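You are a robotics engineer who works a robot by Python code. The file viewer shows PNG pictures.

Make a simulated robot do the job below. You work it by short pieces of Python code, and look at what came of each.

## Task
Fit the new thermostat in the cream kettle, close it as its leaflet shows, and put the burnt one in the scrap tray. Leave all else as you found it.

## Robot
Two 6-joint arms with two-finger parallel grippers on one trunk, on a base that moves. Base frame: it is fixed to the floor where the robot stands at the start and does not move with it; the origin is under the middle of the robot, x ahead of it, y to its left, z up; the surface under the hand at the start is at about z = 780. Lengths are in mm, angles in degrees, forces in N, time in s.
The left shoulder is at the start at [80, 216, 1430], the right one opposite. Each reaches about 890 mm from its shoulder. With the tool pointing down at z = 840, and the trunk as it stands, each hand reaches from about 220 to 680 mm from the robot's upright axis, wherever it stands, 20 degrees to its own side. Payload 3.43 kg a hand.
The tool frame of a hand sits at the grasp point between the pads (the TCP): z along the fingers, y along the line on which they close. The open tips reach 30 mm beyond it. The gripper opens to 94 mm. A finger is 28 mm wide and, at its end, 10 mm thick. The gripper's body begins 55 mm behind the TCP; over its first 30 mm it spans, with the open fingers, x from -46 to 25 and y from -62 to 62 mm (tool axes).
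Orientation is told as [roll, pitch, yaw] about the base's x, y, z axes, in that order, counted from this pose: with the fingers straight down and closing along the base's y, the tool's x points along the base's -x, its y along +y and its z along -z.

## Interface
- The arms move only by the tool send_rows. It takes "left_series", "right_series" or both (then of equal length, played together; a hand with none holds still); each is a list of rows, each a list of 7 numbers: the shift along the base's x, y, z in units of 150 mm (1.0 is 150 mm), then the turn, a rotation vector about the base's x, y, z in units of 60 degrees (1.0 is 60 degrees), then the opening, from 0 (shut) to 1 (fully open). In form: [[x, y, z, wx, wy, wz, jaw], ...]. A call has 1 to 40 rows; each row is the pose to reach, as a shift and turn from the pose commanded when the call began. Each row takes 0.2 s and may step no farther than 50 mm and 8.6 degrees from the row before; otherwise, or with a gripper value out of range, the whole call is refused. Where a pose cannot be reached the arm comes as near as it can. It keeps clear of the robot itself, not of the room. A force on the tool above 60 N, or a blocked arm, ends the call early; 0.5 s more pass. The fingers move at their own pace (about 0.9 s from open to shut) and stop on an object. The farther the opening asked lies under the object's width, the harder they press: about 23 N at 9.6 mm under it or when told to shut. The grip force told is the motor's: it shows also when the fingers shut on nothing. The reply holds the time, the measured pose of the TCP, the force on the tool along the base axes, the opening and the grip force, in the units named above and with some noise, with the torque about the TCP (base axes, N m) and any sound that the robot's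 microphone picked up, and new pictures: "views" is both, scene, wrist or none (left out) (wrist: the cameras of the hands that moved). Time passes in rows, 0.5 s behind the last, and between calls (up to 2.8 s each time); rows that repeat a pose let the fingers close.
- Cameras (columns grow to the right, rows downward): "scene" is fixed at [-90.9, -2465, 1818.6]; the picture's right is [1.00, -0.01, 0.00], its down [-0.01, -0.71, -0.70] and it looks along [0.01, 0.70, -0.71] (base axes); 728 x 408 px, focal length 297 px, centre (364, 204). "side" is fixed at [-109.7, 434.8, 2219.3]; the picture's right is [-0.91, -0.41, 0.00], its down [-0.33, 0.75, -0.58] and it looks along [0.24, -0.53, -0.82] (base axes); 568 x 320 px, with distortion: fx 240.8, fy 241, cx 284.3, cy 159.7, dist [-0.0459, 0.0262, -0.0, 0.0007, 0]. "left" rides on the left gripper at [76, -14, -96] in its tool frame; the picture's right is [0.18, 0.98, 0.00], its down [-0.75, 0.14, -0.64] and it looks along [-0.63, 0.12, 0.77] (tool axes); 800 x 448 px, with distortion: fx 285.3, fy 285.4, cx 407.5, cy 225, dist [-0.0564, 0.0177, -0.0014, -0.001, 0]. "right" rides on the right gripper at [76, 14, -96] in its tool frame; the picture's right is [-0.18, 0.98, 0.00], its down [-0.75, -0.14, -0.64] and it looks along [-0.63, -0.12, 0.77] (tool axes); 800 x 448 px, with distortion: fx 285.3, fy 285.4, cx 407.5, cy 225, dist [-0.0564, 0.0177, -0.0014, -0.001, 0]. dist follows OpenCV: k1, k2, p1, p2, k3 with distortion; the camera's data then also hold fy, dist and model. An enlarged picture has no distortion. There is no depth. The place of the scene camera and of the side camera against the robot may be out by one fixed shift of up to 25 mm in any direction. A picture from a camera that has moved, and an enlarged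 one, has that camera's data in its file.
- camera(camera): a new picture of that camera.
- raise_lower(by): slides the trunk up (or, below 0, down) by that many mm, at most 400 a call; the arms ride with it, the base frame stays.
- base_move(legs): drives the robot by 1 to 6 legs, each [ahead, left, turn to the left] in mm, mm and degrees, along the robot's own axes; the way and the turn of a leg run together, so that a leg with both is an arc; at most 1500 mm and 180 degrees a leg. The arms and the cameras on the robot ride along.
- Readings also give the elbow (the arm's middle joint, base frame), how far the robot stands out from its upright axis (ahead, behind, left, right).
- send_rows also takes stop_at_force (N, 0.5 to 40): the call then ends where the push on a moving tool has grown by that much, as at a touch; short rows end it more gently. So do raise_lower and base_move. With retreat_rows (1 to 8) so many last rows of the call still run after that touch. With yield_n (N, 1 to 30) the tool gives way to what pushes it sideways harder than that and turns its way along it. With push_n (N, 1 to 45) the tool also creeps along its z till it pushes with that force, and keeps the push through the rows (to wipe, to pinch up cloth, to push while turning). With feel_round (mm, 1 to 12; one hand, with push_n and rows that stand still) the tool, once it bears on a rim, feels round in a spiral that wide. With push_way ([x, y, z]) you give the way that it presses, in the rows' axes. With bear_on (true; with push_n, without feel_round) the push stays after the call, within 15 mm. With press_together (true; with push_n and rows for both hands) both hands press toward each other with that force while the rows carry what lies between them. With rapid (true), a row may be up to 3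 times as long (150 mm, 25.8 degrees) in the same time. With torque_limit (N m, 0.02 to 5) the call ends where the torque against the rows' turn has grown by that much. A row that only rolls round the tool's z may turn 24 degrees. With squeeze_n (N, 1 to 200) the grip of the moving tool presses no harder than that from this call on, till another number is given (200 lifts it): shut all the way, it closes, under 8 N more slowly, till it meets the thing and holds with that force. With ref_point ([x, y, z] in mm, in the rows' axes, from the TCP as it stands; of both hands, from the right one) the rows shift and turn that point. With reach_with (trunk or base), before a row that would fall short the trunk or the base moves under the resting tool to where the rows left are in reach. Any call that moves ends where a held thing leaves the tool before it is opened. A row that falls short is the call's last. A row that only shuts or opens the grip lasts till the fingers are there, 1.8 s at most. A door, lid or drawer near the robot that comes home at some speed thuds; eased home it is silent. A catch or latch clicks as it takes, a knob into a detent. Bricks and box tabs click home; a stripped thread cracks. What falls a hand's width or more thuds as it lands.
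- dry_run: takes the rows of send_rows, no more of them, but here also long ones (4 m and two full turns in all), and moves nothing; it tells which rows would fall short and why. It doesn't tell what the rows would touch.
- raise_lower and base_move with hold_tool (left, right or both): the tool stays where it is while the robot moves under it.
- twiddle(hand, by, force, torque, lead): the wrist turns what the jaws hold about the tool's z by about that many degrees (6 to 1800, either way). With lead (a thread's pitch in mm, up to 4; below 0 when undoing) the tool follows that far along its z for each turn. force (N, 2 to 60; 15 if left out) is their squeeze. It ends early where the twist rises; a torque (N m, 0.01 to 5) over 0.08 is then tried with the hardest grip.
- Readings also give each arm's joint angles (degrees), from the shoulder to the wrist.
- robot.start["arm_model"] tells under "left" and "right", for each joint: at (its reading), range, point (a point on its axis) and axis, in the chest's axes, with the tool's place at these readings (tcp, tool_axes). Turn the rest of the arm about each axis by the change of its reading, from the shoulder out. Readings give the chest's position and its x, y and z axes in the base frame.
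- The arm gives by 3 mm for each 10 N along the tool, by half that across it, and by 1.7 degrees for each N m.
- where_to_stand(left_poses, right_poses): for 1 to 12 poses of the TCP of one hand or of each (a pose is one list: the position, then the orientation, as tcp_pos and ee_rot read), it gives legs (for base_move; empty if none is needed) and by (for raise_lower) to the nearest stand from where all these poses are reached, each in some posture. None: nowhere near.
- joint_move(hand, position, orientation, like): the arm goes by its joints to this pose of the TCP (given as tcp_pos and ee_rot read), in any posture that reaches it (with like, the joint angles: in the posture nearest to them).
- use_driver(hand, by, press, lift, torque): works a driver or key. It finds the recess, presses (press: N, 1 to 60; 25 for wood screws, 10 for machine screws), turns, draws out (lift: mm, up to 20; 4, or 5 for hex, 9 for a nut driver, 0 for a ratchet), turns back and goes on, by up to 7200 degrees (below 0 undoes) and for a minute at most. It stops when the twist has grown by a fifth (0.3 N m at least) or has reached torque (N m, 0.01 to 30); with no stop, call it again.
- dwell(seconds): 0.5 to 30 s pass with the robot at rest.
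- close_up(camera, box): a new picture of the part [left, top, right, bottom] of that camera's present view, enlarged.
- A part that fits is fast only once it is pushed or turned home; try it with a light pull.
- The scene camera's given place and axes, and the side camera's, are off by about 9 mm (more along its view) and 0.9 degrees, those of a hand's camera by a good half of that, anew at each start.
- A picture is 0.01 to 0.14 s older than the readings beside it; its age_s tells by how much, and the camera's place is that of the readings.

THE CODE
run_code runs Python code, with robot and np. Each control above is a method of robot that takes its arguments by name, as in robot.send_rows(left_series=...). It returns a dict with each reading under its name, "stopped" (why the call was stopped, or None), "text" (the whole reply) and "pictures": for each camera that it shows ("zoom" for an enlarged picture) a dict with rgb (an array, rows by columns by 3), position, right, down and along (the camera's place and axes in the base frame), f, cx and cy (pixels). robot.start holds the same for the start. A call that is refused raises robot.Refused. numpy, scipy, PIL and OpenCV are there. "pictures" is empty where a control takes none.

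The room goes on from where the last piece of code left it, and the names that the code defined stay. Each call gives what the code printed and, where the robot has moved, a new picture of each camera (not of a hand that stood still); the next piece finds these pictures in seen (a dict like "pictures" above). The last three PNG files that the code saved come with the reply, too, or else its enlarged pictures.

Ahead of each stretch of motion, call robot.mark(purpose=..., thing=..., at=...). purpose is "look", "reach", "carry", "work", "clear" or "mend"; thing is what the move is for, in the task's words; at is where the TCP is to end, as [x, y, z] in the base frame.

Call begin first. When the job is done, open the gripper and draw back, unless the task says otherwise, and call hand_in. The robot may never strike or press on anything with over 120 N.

Request:
begin()

```text
The code runs in /workdir/runs/start0.
time: 0.0
left_tcp_pos: [488.2, 446.2, 995.4]
left_ee_rot: [0.0, 0.0, 0.1]
left_contact_force: [0.0, -0.4, -0.4]
left_torque: [0.01, 0.02, 0.04]
left_width: 94.1
left_grip_force: 0.1
left_joint angles: [29.4, 20.8, 0.0, 93.1, 0.0, -113.9, -29.4]
left_elbow: [223.7, 295.9, 1103.6]
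right_tcp_pos: [461.4, 8.9, 900.7]
right_ee_rot: [-0.2, 0.0, 0.0]
right_contact_force: [0.5, -0.7, 0.1]
right_torque: [-0.03, 0.02, 0.01]
right_width: 93.8
right_grip_force: 0.1
right_joint angles: [-30.6, 13.8, 0.0, 86.1, 0.0, -99.9, 30.6]
right_elbow: [187.9, -152.2, 1086.7]
trunk travel left (down, up): [-762.0, 78.0]
robot x, y, heading: [4.3, -3.7, -0.3]
stands out: [541.0, 332.0, 508.0, 311.0]
chest position: [0.8, 0.3, 1430.4]
chest axes: [[1.0, 0.0, -0.0002], [0.0, 1.0, -0.0001], [0.0002, 0.0001, 1.0]]
at 0 s; pictures: scene, right, left, side
```

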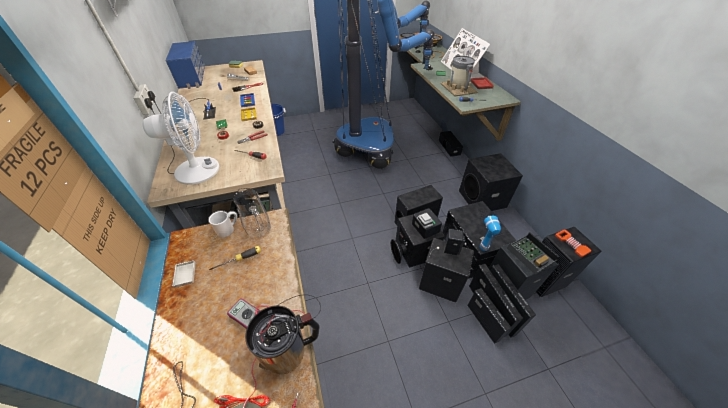

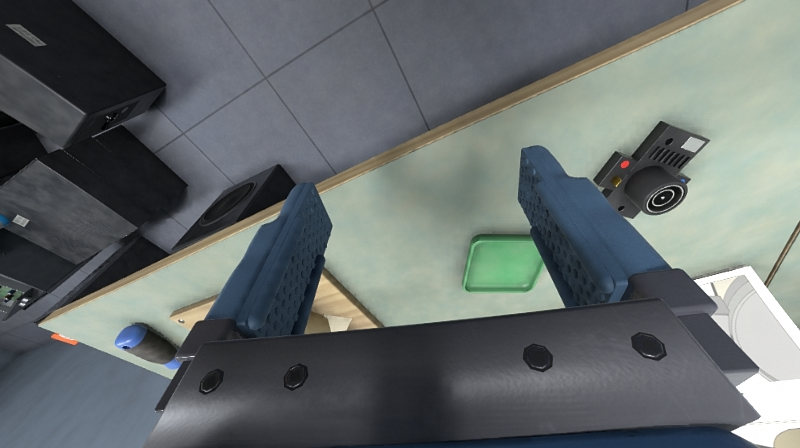

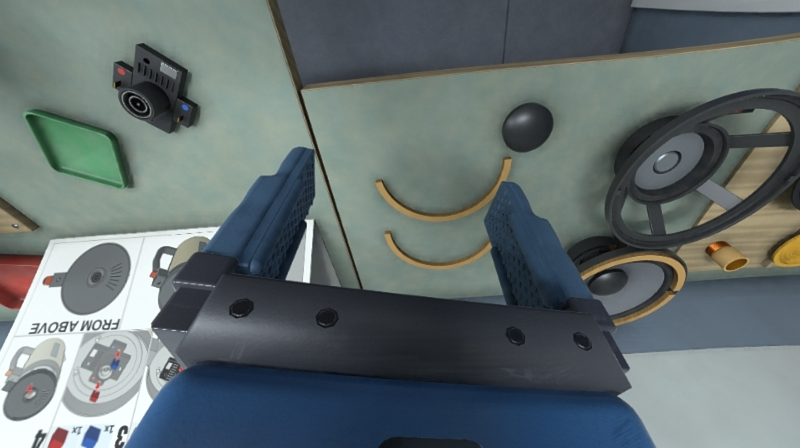

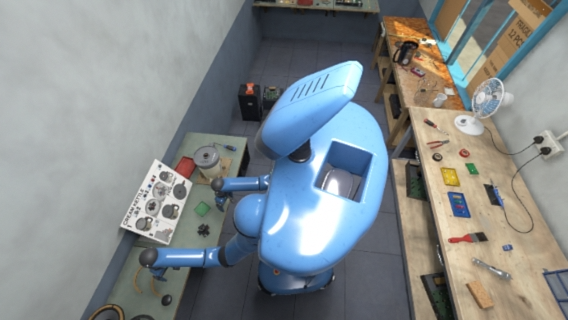

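```python
from PIL import Image
import cv2, json
def save(p,name,scale=1):
    a=np.asarray(p['rgb']).astype(np.uint8)
    im=Image.fromarray(a)
    if scale!=1: im=im.resize((int(im.width*scale),int(im.height*scale)),Image.LANCZOS)
    im.save(name)
r=robot.close_up(camera='side',box=[110,150,210,250]); print(r['text']); z1=r['pictures']['zoom']; print({k:v for k,v in z1.items() if k!='rgb'}, z1['rgb'].shape); save(z1,'a.png')
r=robot.close_up(camera='side',box=[160,125,260,245]); z2=r['pictures']['zoom']; save(z2,'b.png')
r=robot.close_up(camera='scene',box=[410,15,530,115]); z3=r['pictures']['zoom']; save(z3,'c.png')
print(robot.start.keys())
print(robot.start['arm_model'])
```

```text
3.13 times; it has an f, cx and cy of its own
{'position': array([-109.7,  434.8, 2219.3]), 'right': array([-0.9126, -0.4088,  0.    ]), 'down': array([-0.3339,  0.7455, -0.5768]), 'along': array([ 0.2358, -0.5264, -0.8169]), 'f': 753.2, 'cx': 679.1, 'cy': 30.8, 'age_s': 0.059} (319, 568, 3)
dict_keys(['stopped', 'text', 'time', 'left_tcp_pos', 'left_ee_rot', 'left_contact_force', 'left_torque', 'left_width', 'left_grip_force', 'left_joint angles', 'left_elbow', 'right_tcp_pos', 'right_ee_rot', 'right_contact_force', 'right_torque', 'right_width', 'right_grip_force', 'right_joint angles', 'right_elbow', 'trunk travel left (down, up)', 'robot x, y, heading', 'stands out', 'chest position', 'chest axes', 'pictures', 'arm_model'])
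{'left': {'at': [29.43, 20.84, 0.0, 93.1, 0.0, -113.94, -29.43], 'range': [[-107.0, 107.0], [-66.0, 124.0], [0.0, 0.0], [2.0, 147.0], [-164.0, 164.0], [-115.0, 115.0], [-172.0, 172.0]], 'point': [[79.7, 215.5, 102.1], [79.7, 215.5, 0.2], [113.4, 234.5, -101.4], [222.2, 295.9, -325.3], [316.2, 348.9, -317.8], [488.1, 445.9, -230.1], [488.1, 445.9, -300.1]], 'axis': [[-0.0002, -0.0001, 1.0], [0.4913, -0.871, 0.0], [0.0, 0.0, 0.0], [0.4913, -0.871, 0.0], [-0.7959, -0.449, -0.406], [0.4913, -0.871, 0.0], [-0.0002, -0.0002, 1.0]], 'slides': [False, False, False, False, False, False, False], 'tcp': [488.1, 445.9, -435.1], 'tool_axes': [[-1.0, 0.0, -0.0002], [0.0, 1.0, 0.0002], [0.0002, 0.0002, -1.0]]}, 'right': {'at': [-30.58, 13.82, 0.0, 86.12, 0.0, -99.94, 30.57], 'range': [[-107.0, 107.0], [-66.0, 124.0], [0.0, 0.0], [2.0, 147.0], [-164.0, 164.0], [-115.0, 115.0], [-172.0, 172.0]], 'point': [[79.7, -215.8, 102.1], [79.7, -215.8, 0.2], [102.1, -202.5, -105.4], [185.3, -153.4, -342.9], [276.9, -99.2, -361.7], [460.1, 9.0, -324.4], [460.1, 9.0, -394.4]], 'axis': [[0.0002, 0.0001, -1.0], [0.5087, -0.861, 0.0], [0.0, 0.0, 0.0], [0.5087, -0.861, 0.0], [0.848, 0.501, 0.1729], [0.5087, -0.861, 0.0001], [0.0003, 0.0001, -1.0]], 'slides': [False, False, False, False, False, False, False], 'tcp': [460.1, 9.0, -529.4], 'tool_axes': [[-1.0, 0.0, -0.0003], [0.0, 1.0, 0.0001], [0.0003, 0.0001, -1.0]]}}
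at 0 s; pictures: a.png, b.png, c.png
```

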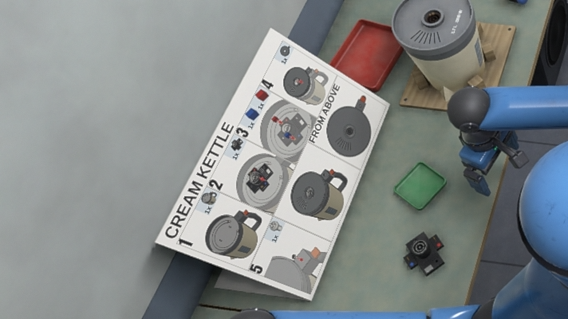

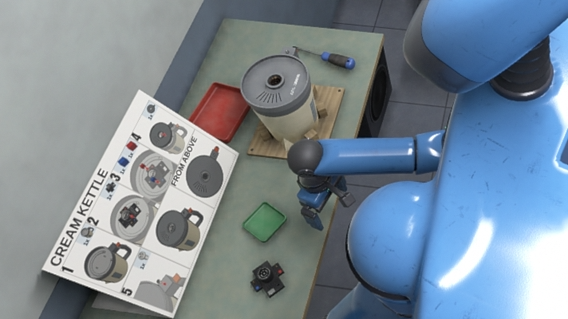

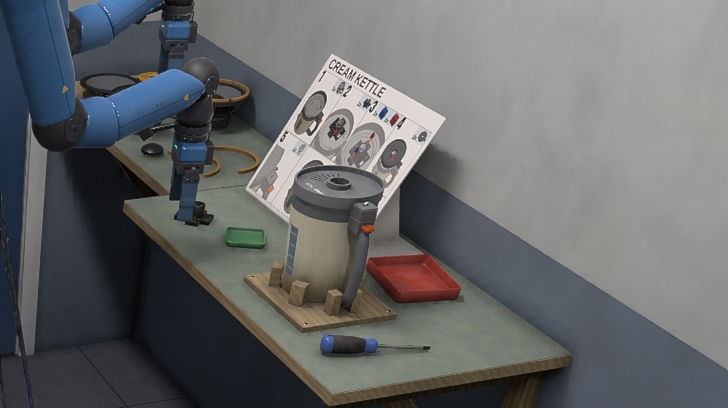

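```python
def cu(cam,box,name=None,scale=1,rot=0):
    r=robot.close_up(camera=cam,box=box); z=r['pictures']['zoom']
    if name:
        im=Image.fromarray(np.asarray(z['rgb']).astype(np.uint8))
        if scale!=1: im=im.resize((int(im.width*scale),int(im.height*scale)),Image.LANCZOS)
        if rot: im=im.rotate(rot,expand=True,resample=Image.BICUBIC)
        im.save(name)
    print(r['text'],z['rgb'].shape)
    return z
za=cu('side',[118,195,178,248],'a.png',2,-62)
zb=cu('side',[140,155,198,208],'b.png',2,-62)
zc=cu('scene',[435,22,495,82],'c.png',2)
```

```text
5.87 times; it has an f, cx and cy of its own (319, 568, 3)
5.94 times; it has an f, cx and cy of its own (319, 568, 3)
6.80 times; it has an f, cx and cy of its own (408, 728, 3)
at 0 s; pictures: a.png, b.png, c.png
```

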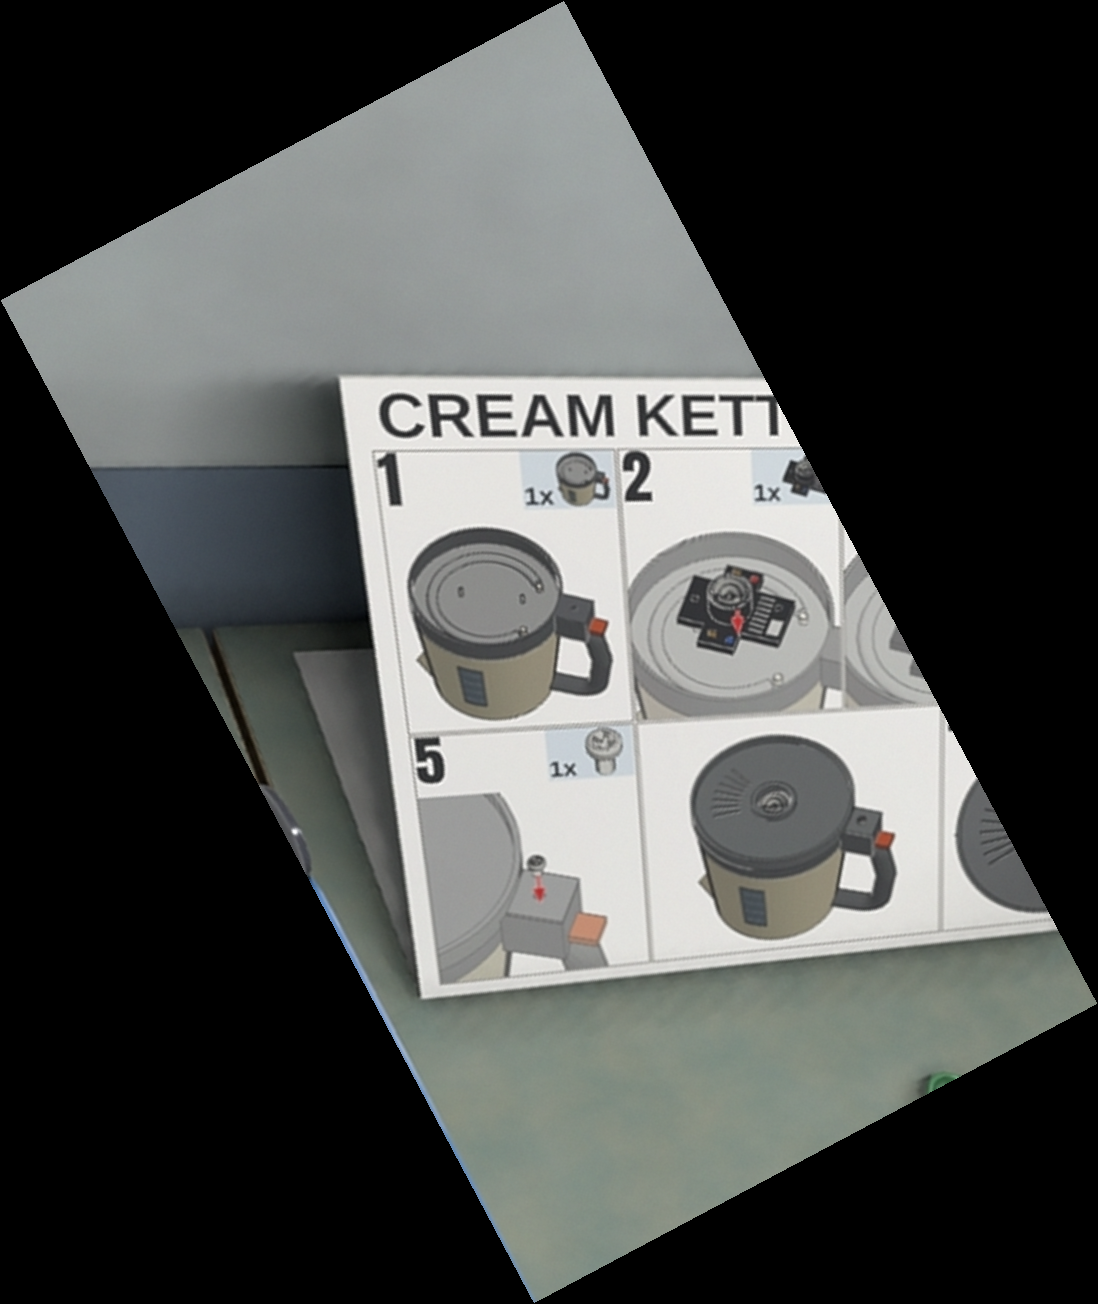

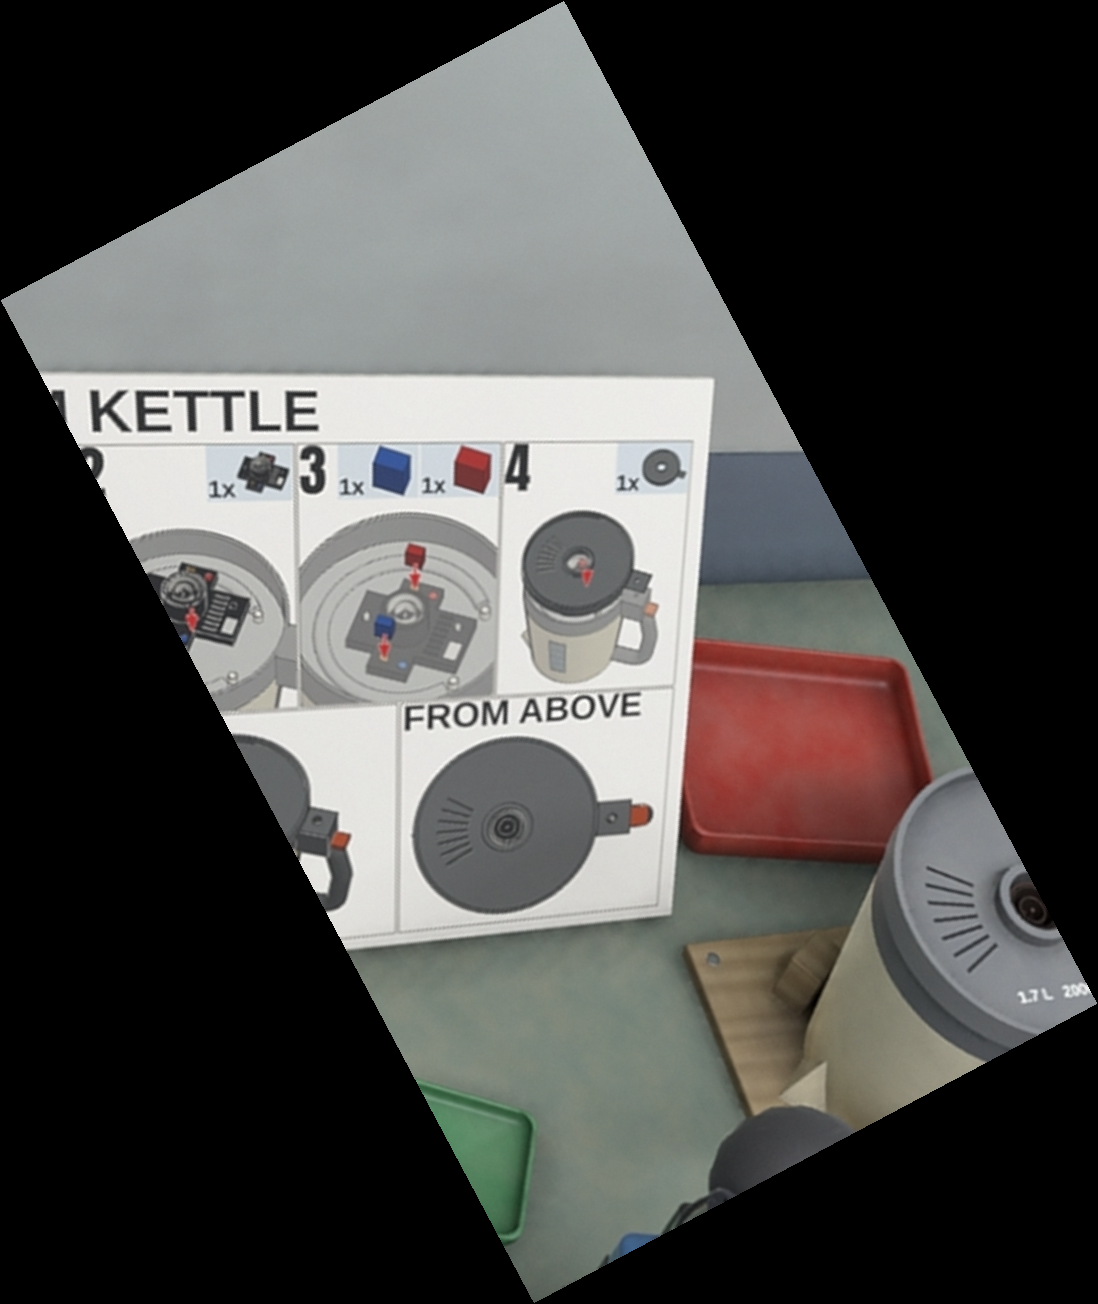

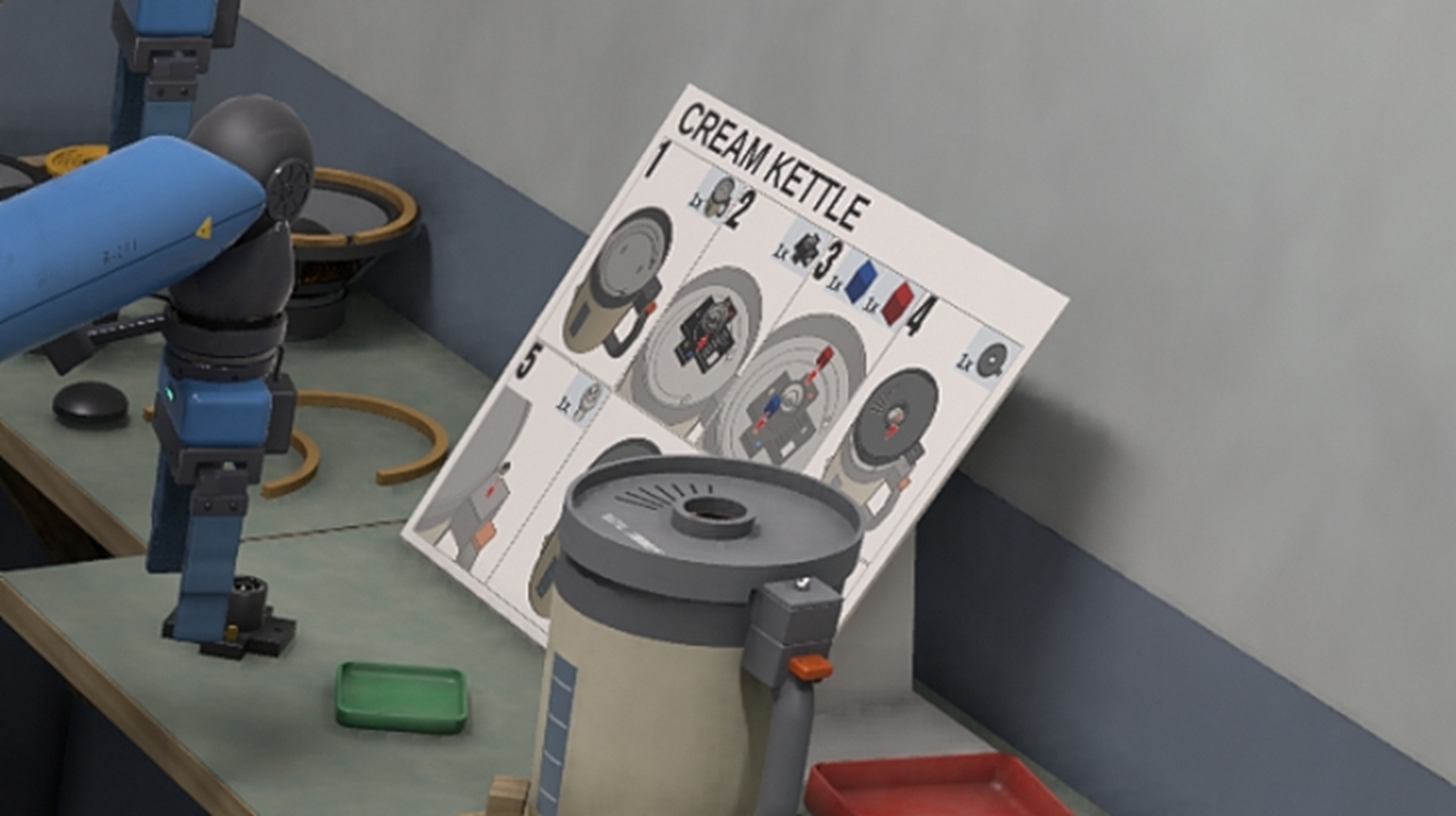

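```python
zk_side=cu('side',[175,135,240,188],'a.png',2.5)
zk_sc=cu('scene',[435,50,505,110],'b.png',2)
zt_side=cu('side',[175,190,240,243],'c.png',2.5)
```

```text
5.96 times; it has an f, cx and cy of its own (319, 568, 3)
6.80 times; it has an f, cx and cy of its own (408, 728, 3)
5.92 times; it has an f, cx and cy of its own (319, 568, 3)
at 0 s; pictures: a.png, b.png, c.png
```

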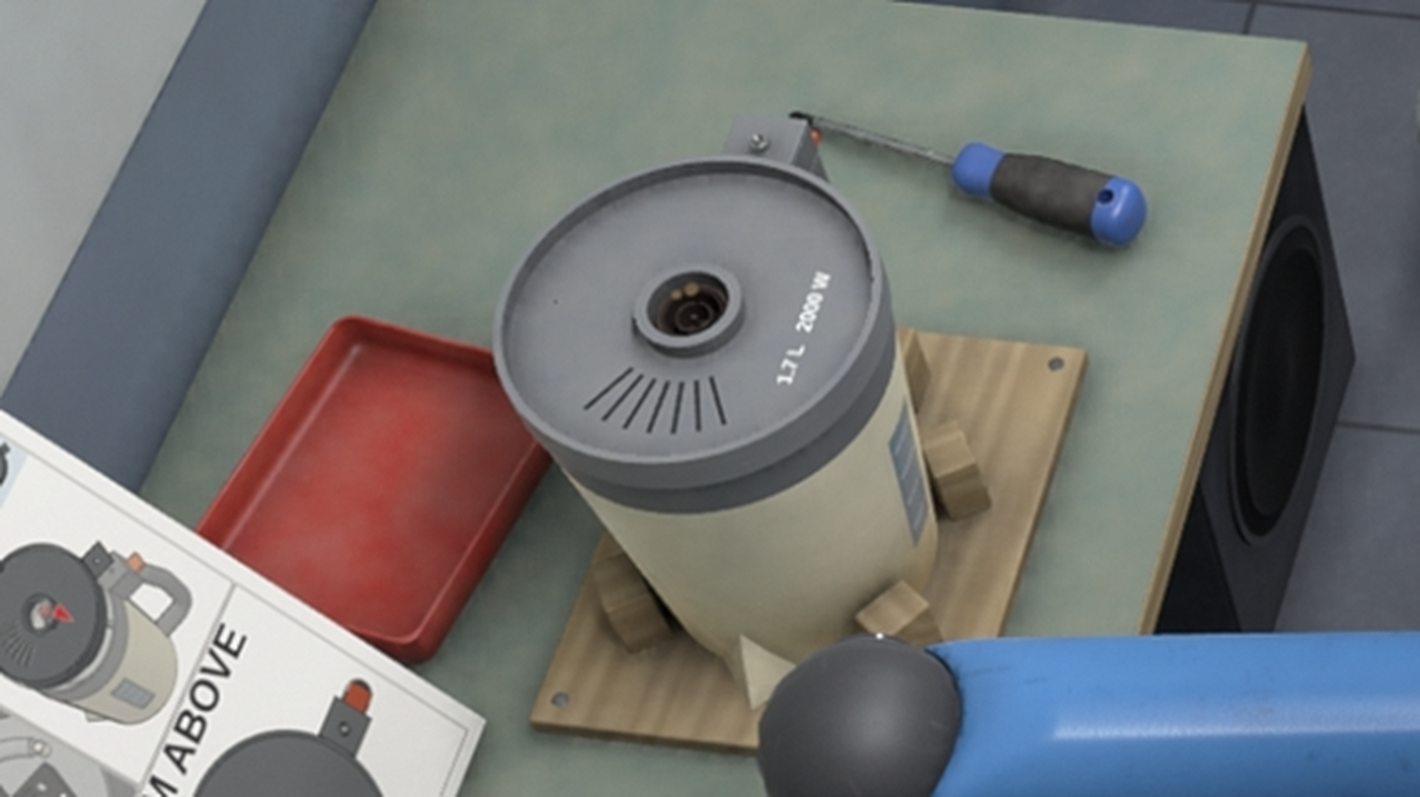

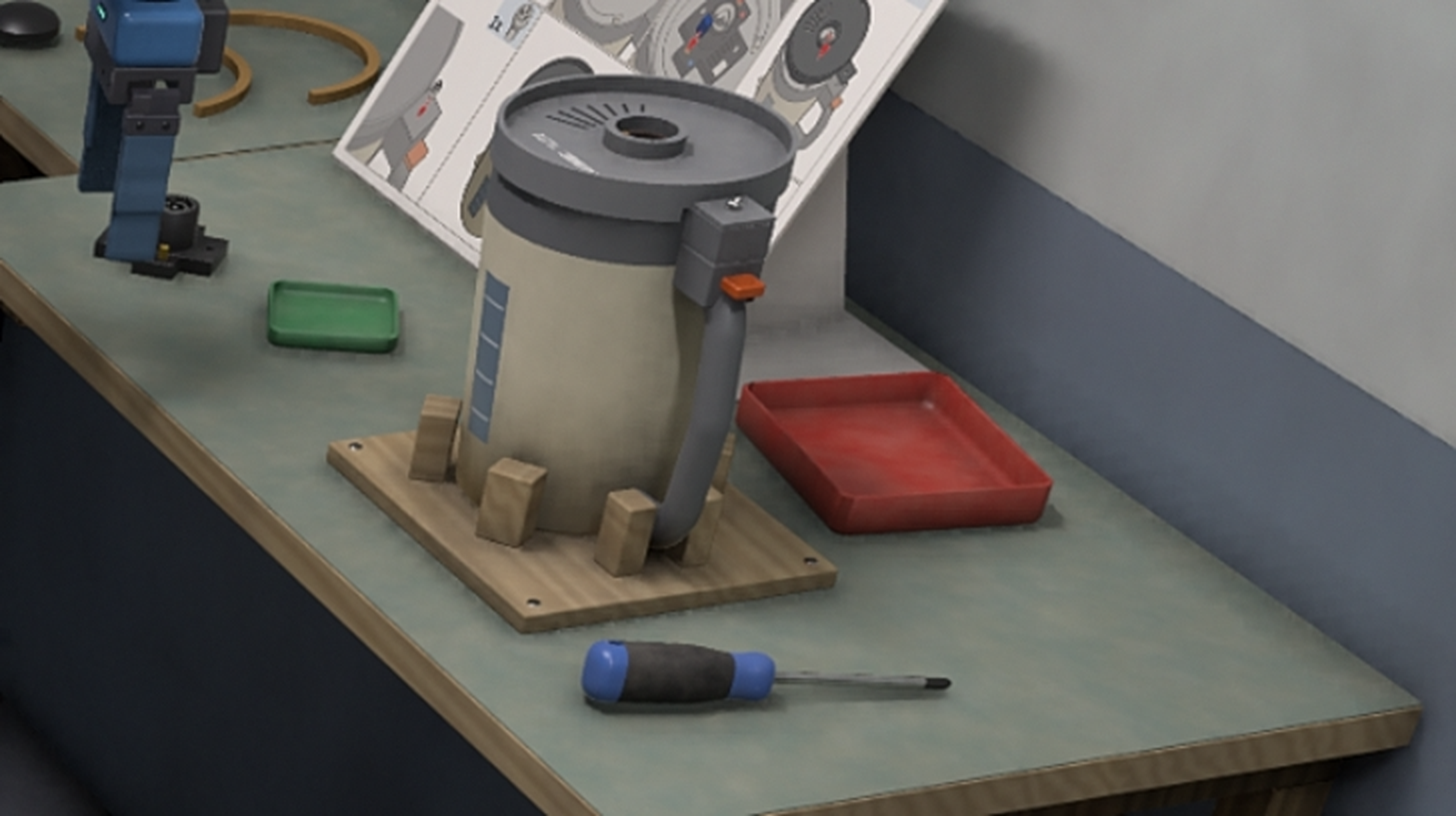

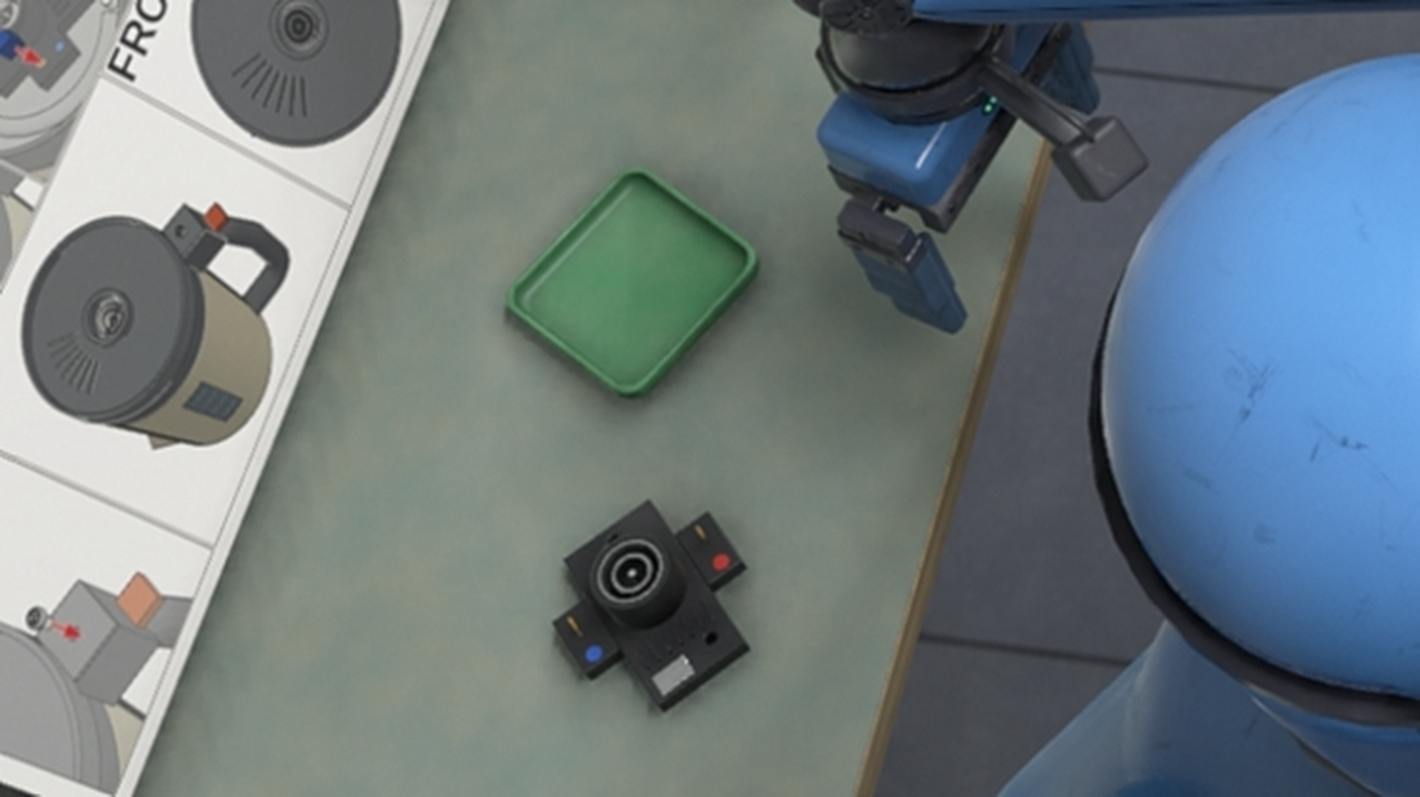

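```python
zr_th=cu('right',[580,110,720,230],'a.png',1.5)
zl_th=cu('left',[90,35,220,140],'b.png',1.5)
zr_dr=cu('right',[20,260,240,400],'c.png',1.5)
print({k:v for k,v in robot.start['pictures']['right'].items() if k!='rgb'})
print({k:v for k,v in zr_th.items() if k!='rgb'})
```

```text
3.57 times; it has an f, cx and cy of its own (448, 800, 3)
4.06 times; it has an f, cx and cy of its own (448, 800, 3)
3.03 times; it has an f, cx and cy of its own (448, 800, 3)
{'position': array([384.1,  23.6, 996.3]), 'right': array([1.834e-01, 9.830e-01, 7.000e-04]), 'down': array([ 0.754 , -0.1411,  0.6415]), 'along': array([ 0.6308, -0.117 , -0.7671]), 'f': 285.3, 'cx': 407.5, 'cy': 225.0, 'fy': 285.4, 'dist': array([-0.0564,  0.0177, -0.0014, -0.001 ,  0.    ]), 'model': 'radial', 'age_s': 0.017}
{'position': array([384.1,  23.6, 996.3]), 'right': array([1.834e-01, 9.830e-01, 7.000e-04]), 'down': array([ 0.754 , -0.1411,  0.6415]), 'along': array([ 0.6308, -0.117 , -0.7671]), 'f': 1017.4, 'cx': -499.0, 'cy': 427.3, 'age_s': 0.017}
at 0 s; pictures: a.png, b.png, c.png
```

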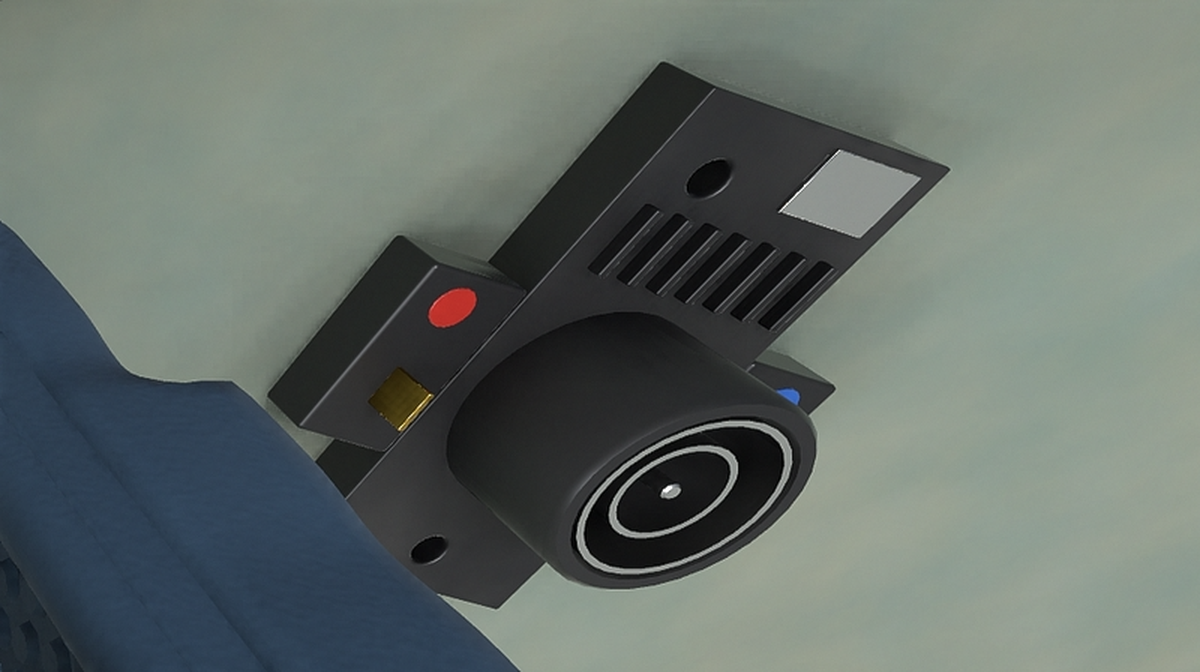

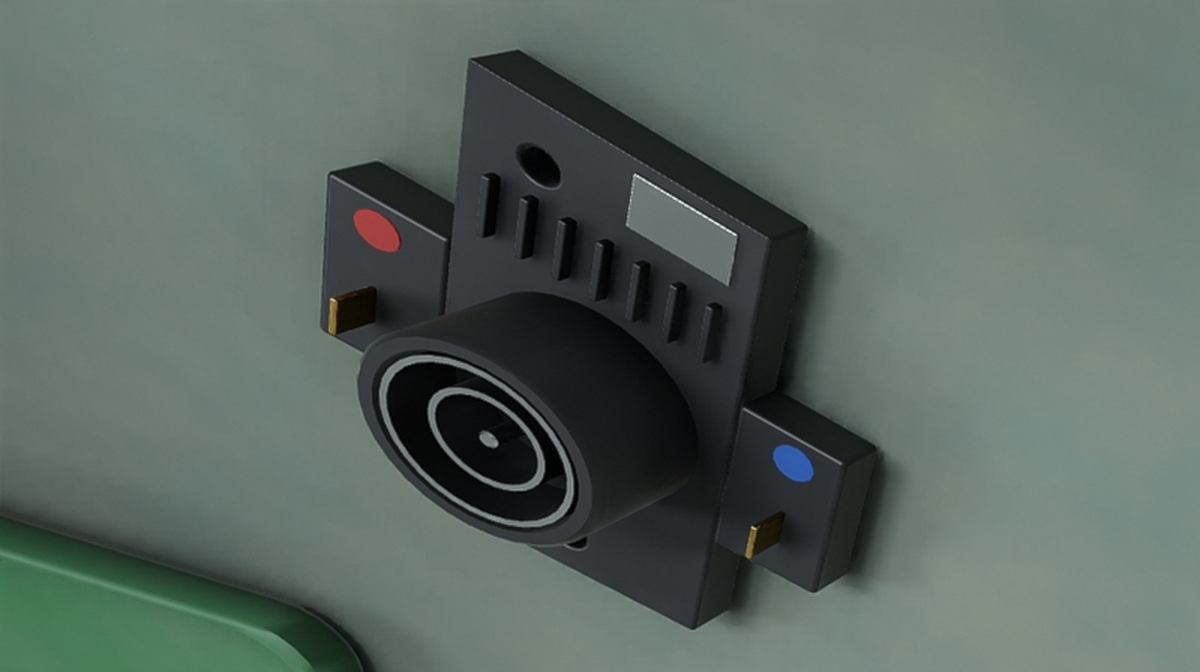

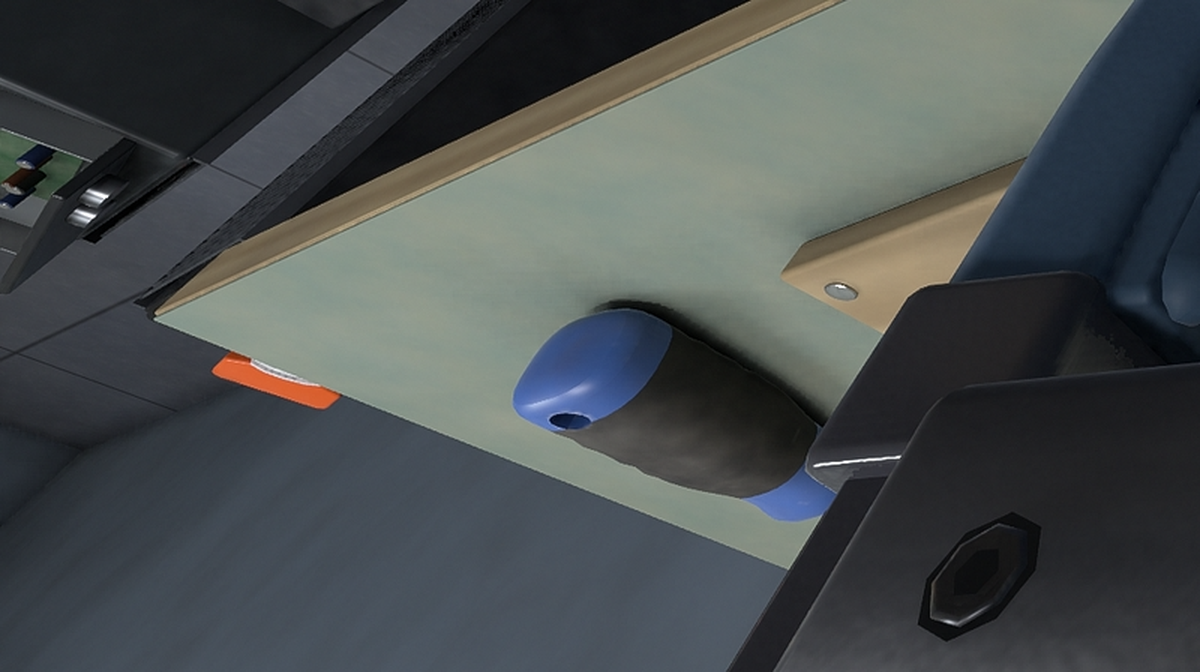

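```python
from scipy.spatial.transform import Rotation as Rot
from scipy.optimize import least_squares
np.set_printoptions(precision=2,suppress=True,linewidth=160)
def camR(p):
    M=np.array([p['right'],p['down'],p['along']],float).T
    U,_,Vt=np.linalg.svd(M); return U@Vt
def ray(p,u,v,s=1):
    u=(u+.5)/s-.5; v=(v+.5)/s-.5
    if 'dist' in p:
        K=np.array([[p['f'],0,p['cx']],[0,p.get('fy',p['f']),p['cy']],[0,0,1]])
        x,y=cv2.undistortPoints(np.array([[[u,v]]],float),K,np.array(p['dist'],float))[0,0]
    else:
        x=(u-p['cx'])/p['f']; y=(v-p['cy'])/p['f']
    d=camR(p)@np.array([x,y,1.]); return np.array(p['position'],float),d/np.linalg.norm(d)
def onz(p,u,v,z,s=1):
    o,d=ray(p,u,v,s); return o+d*(z-o[2])/d[2]
def proj(p,X,s=1):
    c=(np.atleast_2d(X)-np.array(p['position']))@camR(p)
    if 'dist' in p:
        K=np.array([[p['f'],0,p['cx']],[0,p.get('fy',p['f']),p['cy']],[0,0,1]])
        uv=cv2.projectPoints(c.reshape(-1,1,3),np.zeros(3),np.zeros(3),K,np.array(p['dist'],float))[0].reshape(-1,2)
    else:
        uv=c[:,:2]/c[:,2:]*p['f']+[p['cx'],p['cy']]
    uv=(uv+.5)*s-.5
    return uv[0] if np.ndim(X)==1 else uv
def tri(rays):
    A=np.zeros((3,3));b=np.zeros(3)
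    for o,d in rays:
        M=np.eye(3)-np.outer(d,d);A+=M;b+=M@o
    X=np.linalg.solve(A,b)
    return X,[round(float(np.linalg.norm(np.cross(X-o,d))),2) for o,d in rays]
TH={'pin':((671,491),(488,438),(632,573)),'red':((452,307),(377,230),(721,563)),'holeA':((709,178),(538,164),(711,638)),
'c1':((714,88),(470,60),(749,648)),'c2':((949,168),(769,239),(662,709)),'lab1':((838,150),(635,174),(686,655)),'lab2':((920,179),(738,234),None),'lab3':((862,237),(731,286),None),'lab4':((780,211),(627,225),None),'wing':((438,264),(329,174),(746,565)),'c1b':((663,62),(519,50),None)}
for k,(a,b,c) in TH.items():
    X,e=tri([ray(zr_th,*a,1.5),ray(zl_th,*b,1.5)])
    print(k,X,e, onz(zt_side,*c,X[2],2.5) if c else '')
PT={'screw':((757,141),(735,203)),'hub':((687,306),(645,128)),'b1':((1056,364),(533,602)),'tip':((790,115),(951,683)),'hole':((1105,196),(617,643)),'corner':((1306,42),None),'tray_far':((345,316),(1053,480))}
for k,(a,b) in PT.items():
    if b: print(k,*tri([ray(zk_side,*a,2.5),ray(zk_sc,*b,2)]))
print('b1 right',onz(zr_dr,841,291,792,1.5),'hole',onz(zr_dr,571,421,810,1.5),'corner',onz(zr_dr,156,319,780,1.5),onz(zk_side,1306,42,780,2.5))
```

```text
pin [537.06 196.18 819.18] [1.76, 1.76] [537.93 189.98 819.18]
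red [516.78 174.25 797.16] [1.03, 1.03] [517.49 167.88 797.16]
holeA [502.49 202.13 797.64] [0.76, 0.76] [503.21 195.35 797.64]
c1 [489.88 197.99 797.37] [0.34, 0.34] [487.07 192.45 797.37]
c2 [506.53 232.62 798.33] [0.7, 0.7] [504.24 227.19 798.33]
lab1 [500.85 216.43 798.71] [0.68, 0.68] [507.92 205.36 798.71]
lab2 [506.72 228.69 799.1 ] [0.99, 0.99] 
lab3 [514.55 225.13 798.99] [1.0, 1.0] 
lab4 [508.55 212.6  798.72] [0.94, 0.94] 
wing [509.84 170.59 796.74] [0.75, 0.75] [507.91 164.33 796.74]
c1b [489.78 198.01 787.93] [0.37, 0.37] 
screw [ 717.12 -261.06 1000.01] [13.05, 13.05]
hub [ 689.77 -171.95 1005.95] [12.63, 12.63]
b1 [ 640.78 -316.45  806.39] [13.59, 13.59]
tip [ 850.24 -397.73  798.85] [13.28, 13.28]
hole [ 662.04 -403.08  824.65] [13.75, 13.75]
tray_far [ 962.8  -193.77  819.5 ] [11.5, 11.5]
b1 right [ 664.09 -341.66  792.  ] hole [ 688.16 -439.17  810.  ] corner [ 655.18 -586.18  780.  ] [ 660.04 -566.72  780.  ]
at 0 s; pictures: none, as the robot has not moved
```

```python
zl_b=cu('left',[0,100,220,330],'a.png',1.5)
zl_l=cu('left',[0,300,220,448],'b.png',1.5)
zr_d=cu('right',[280,130,600,340],'c.png',1.5)
```

```text
1.87 times; it has an f, cx and cy of its own (448, 800, 3)
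2.86 times; it has an f, cx and cy of its own (448, 800, 3)
2.07 times; it has an f, cx and cy of its own (448, 800, 3)
at 0 s; pictures: a.png, b.png, c.png
```

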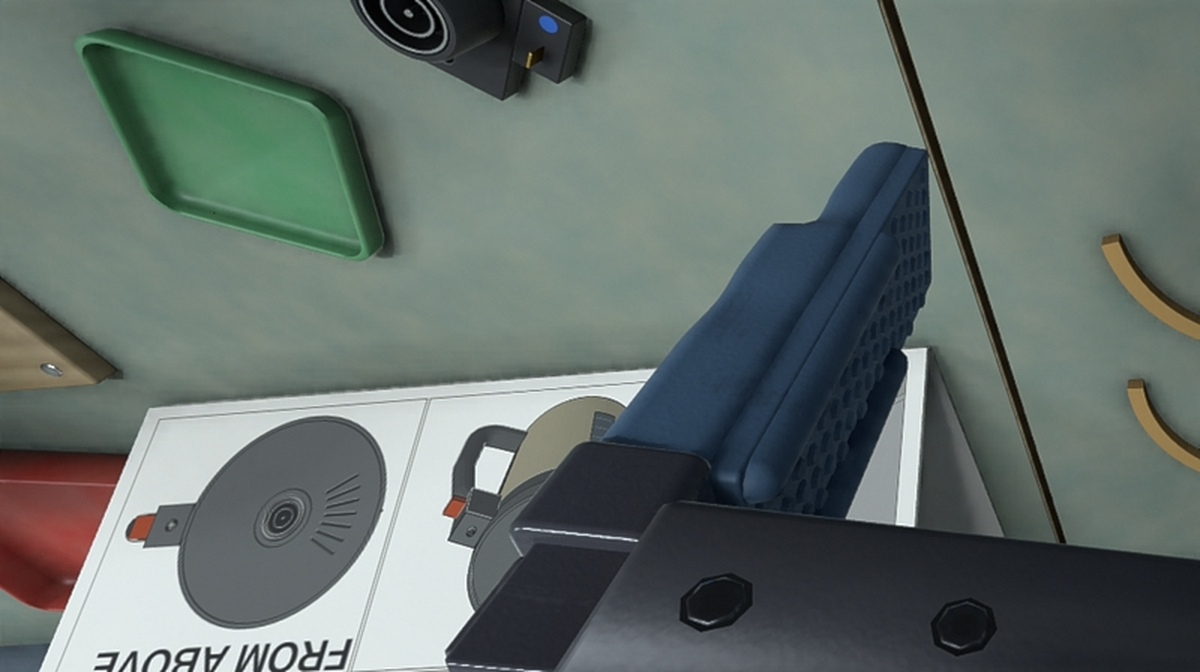

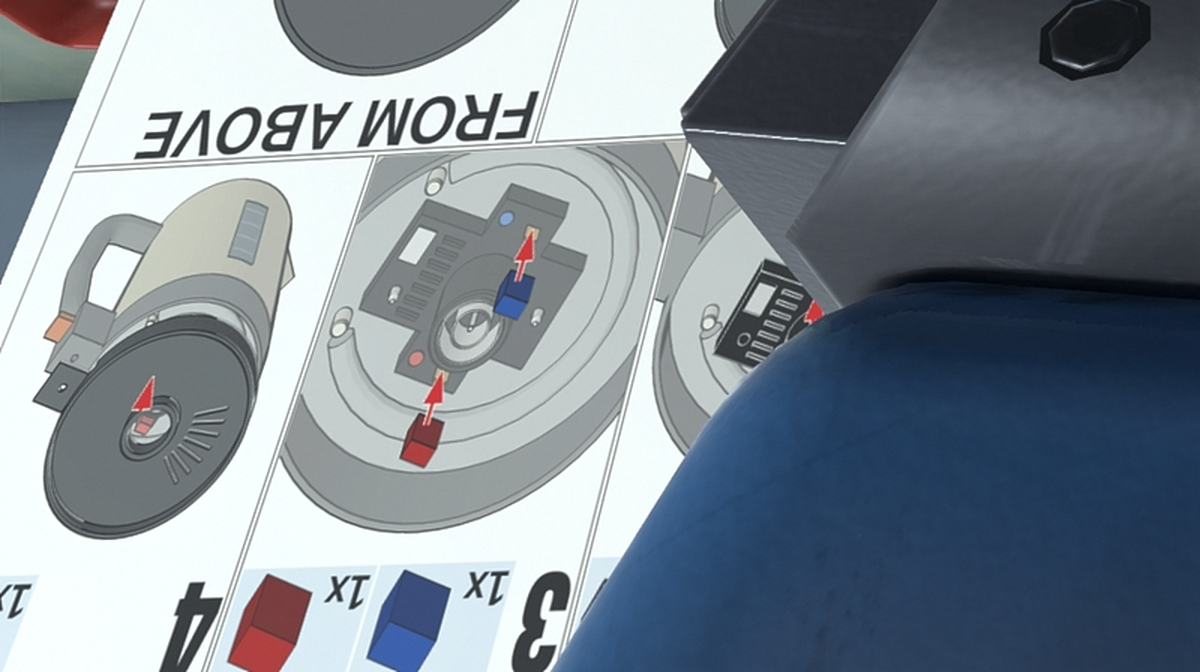

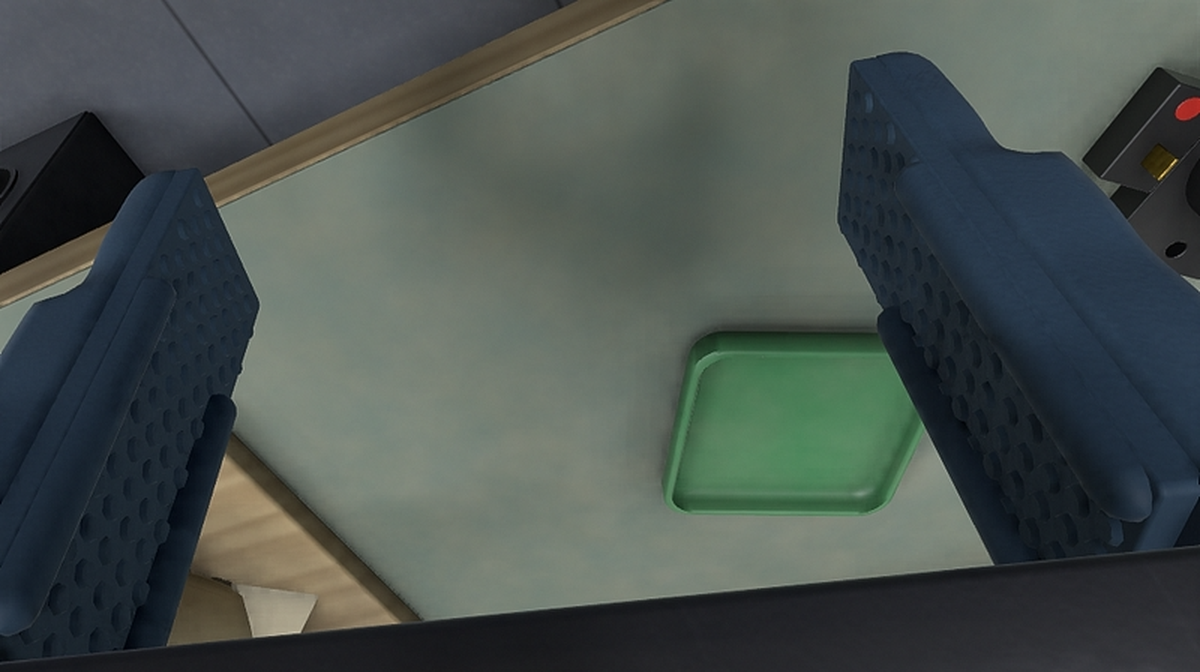

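```python
zs_fl=cu('scene',[320,70,530,200],'a.png',2)
zs_lug=cu('scene',[460,56,480,76],'b.png',1)
zsd_w=cu('side',[90,125,330,320],'c.png',2.5)
```

```text
3.14 times; it has an f, cx and cy of its own (408, 728, 3)
16.00 times; it has an f, cx and cy of its own (408, 728, 3)
1.61 times; it has an f, cx and cy of its own (319, 568, 3)
at 0 s; pictures: a.png, b.png, c.png
```

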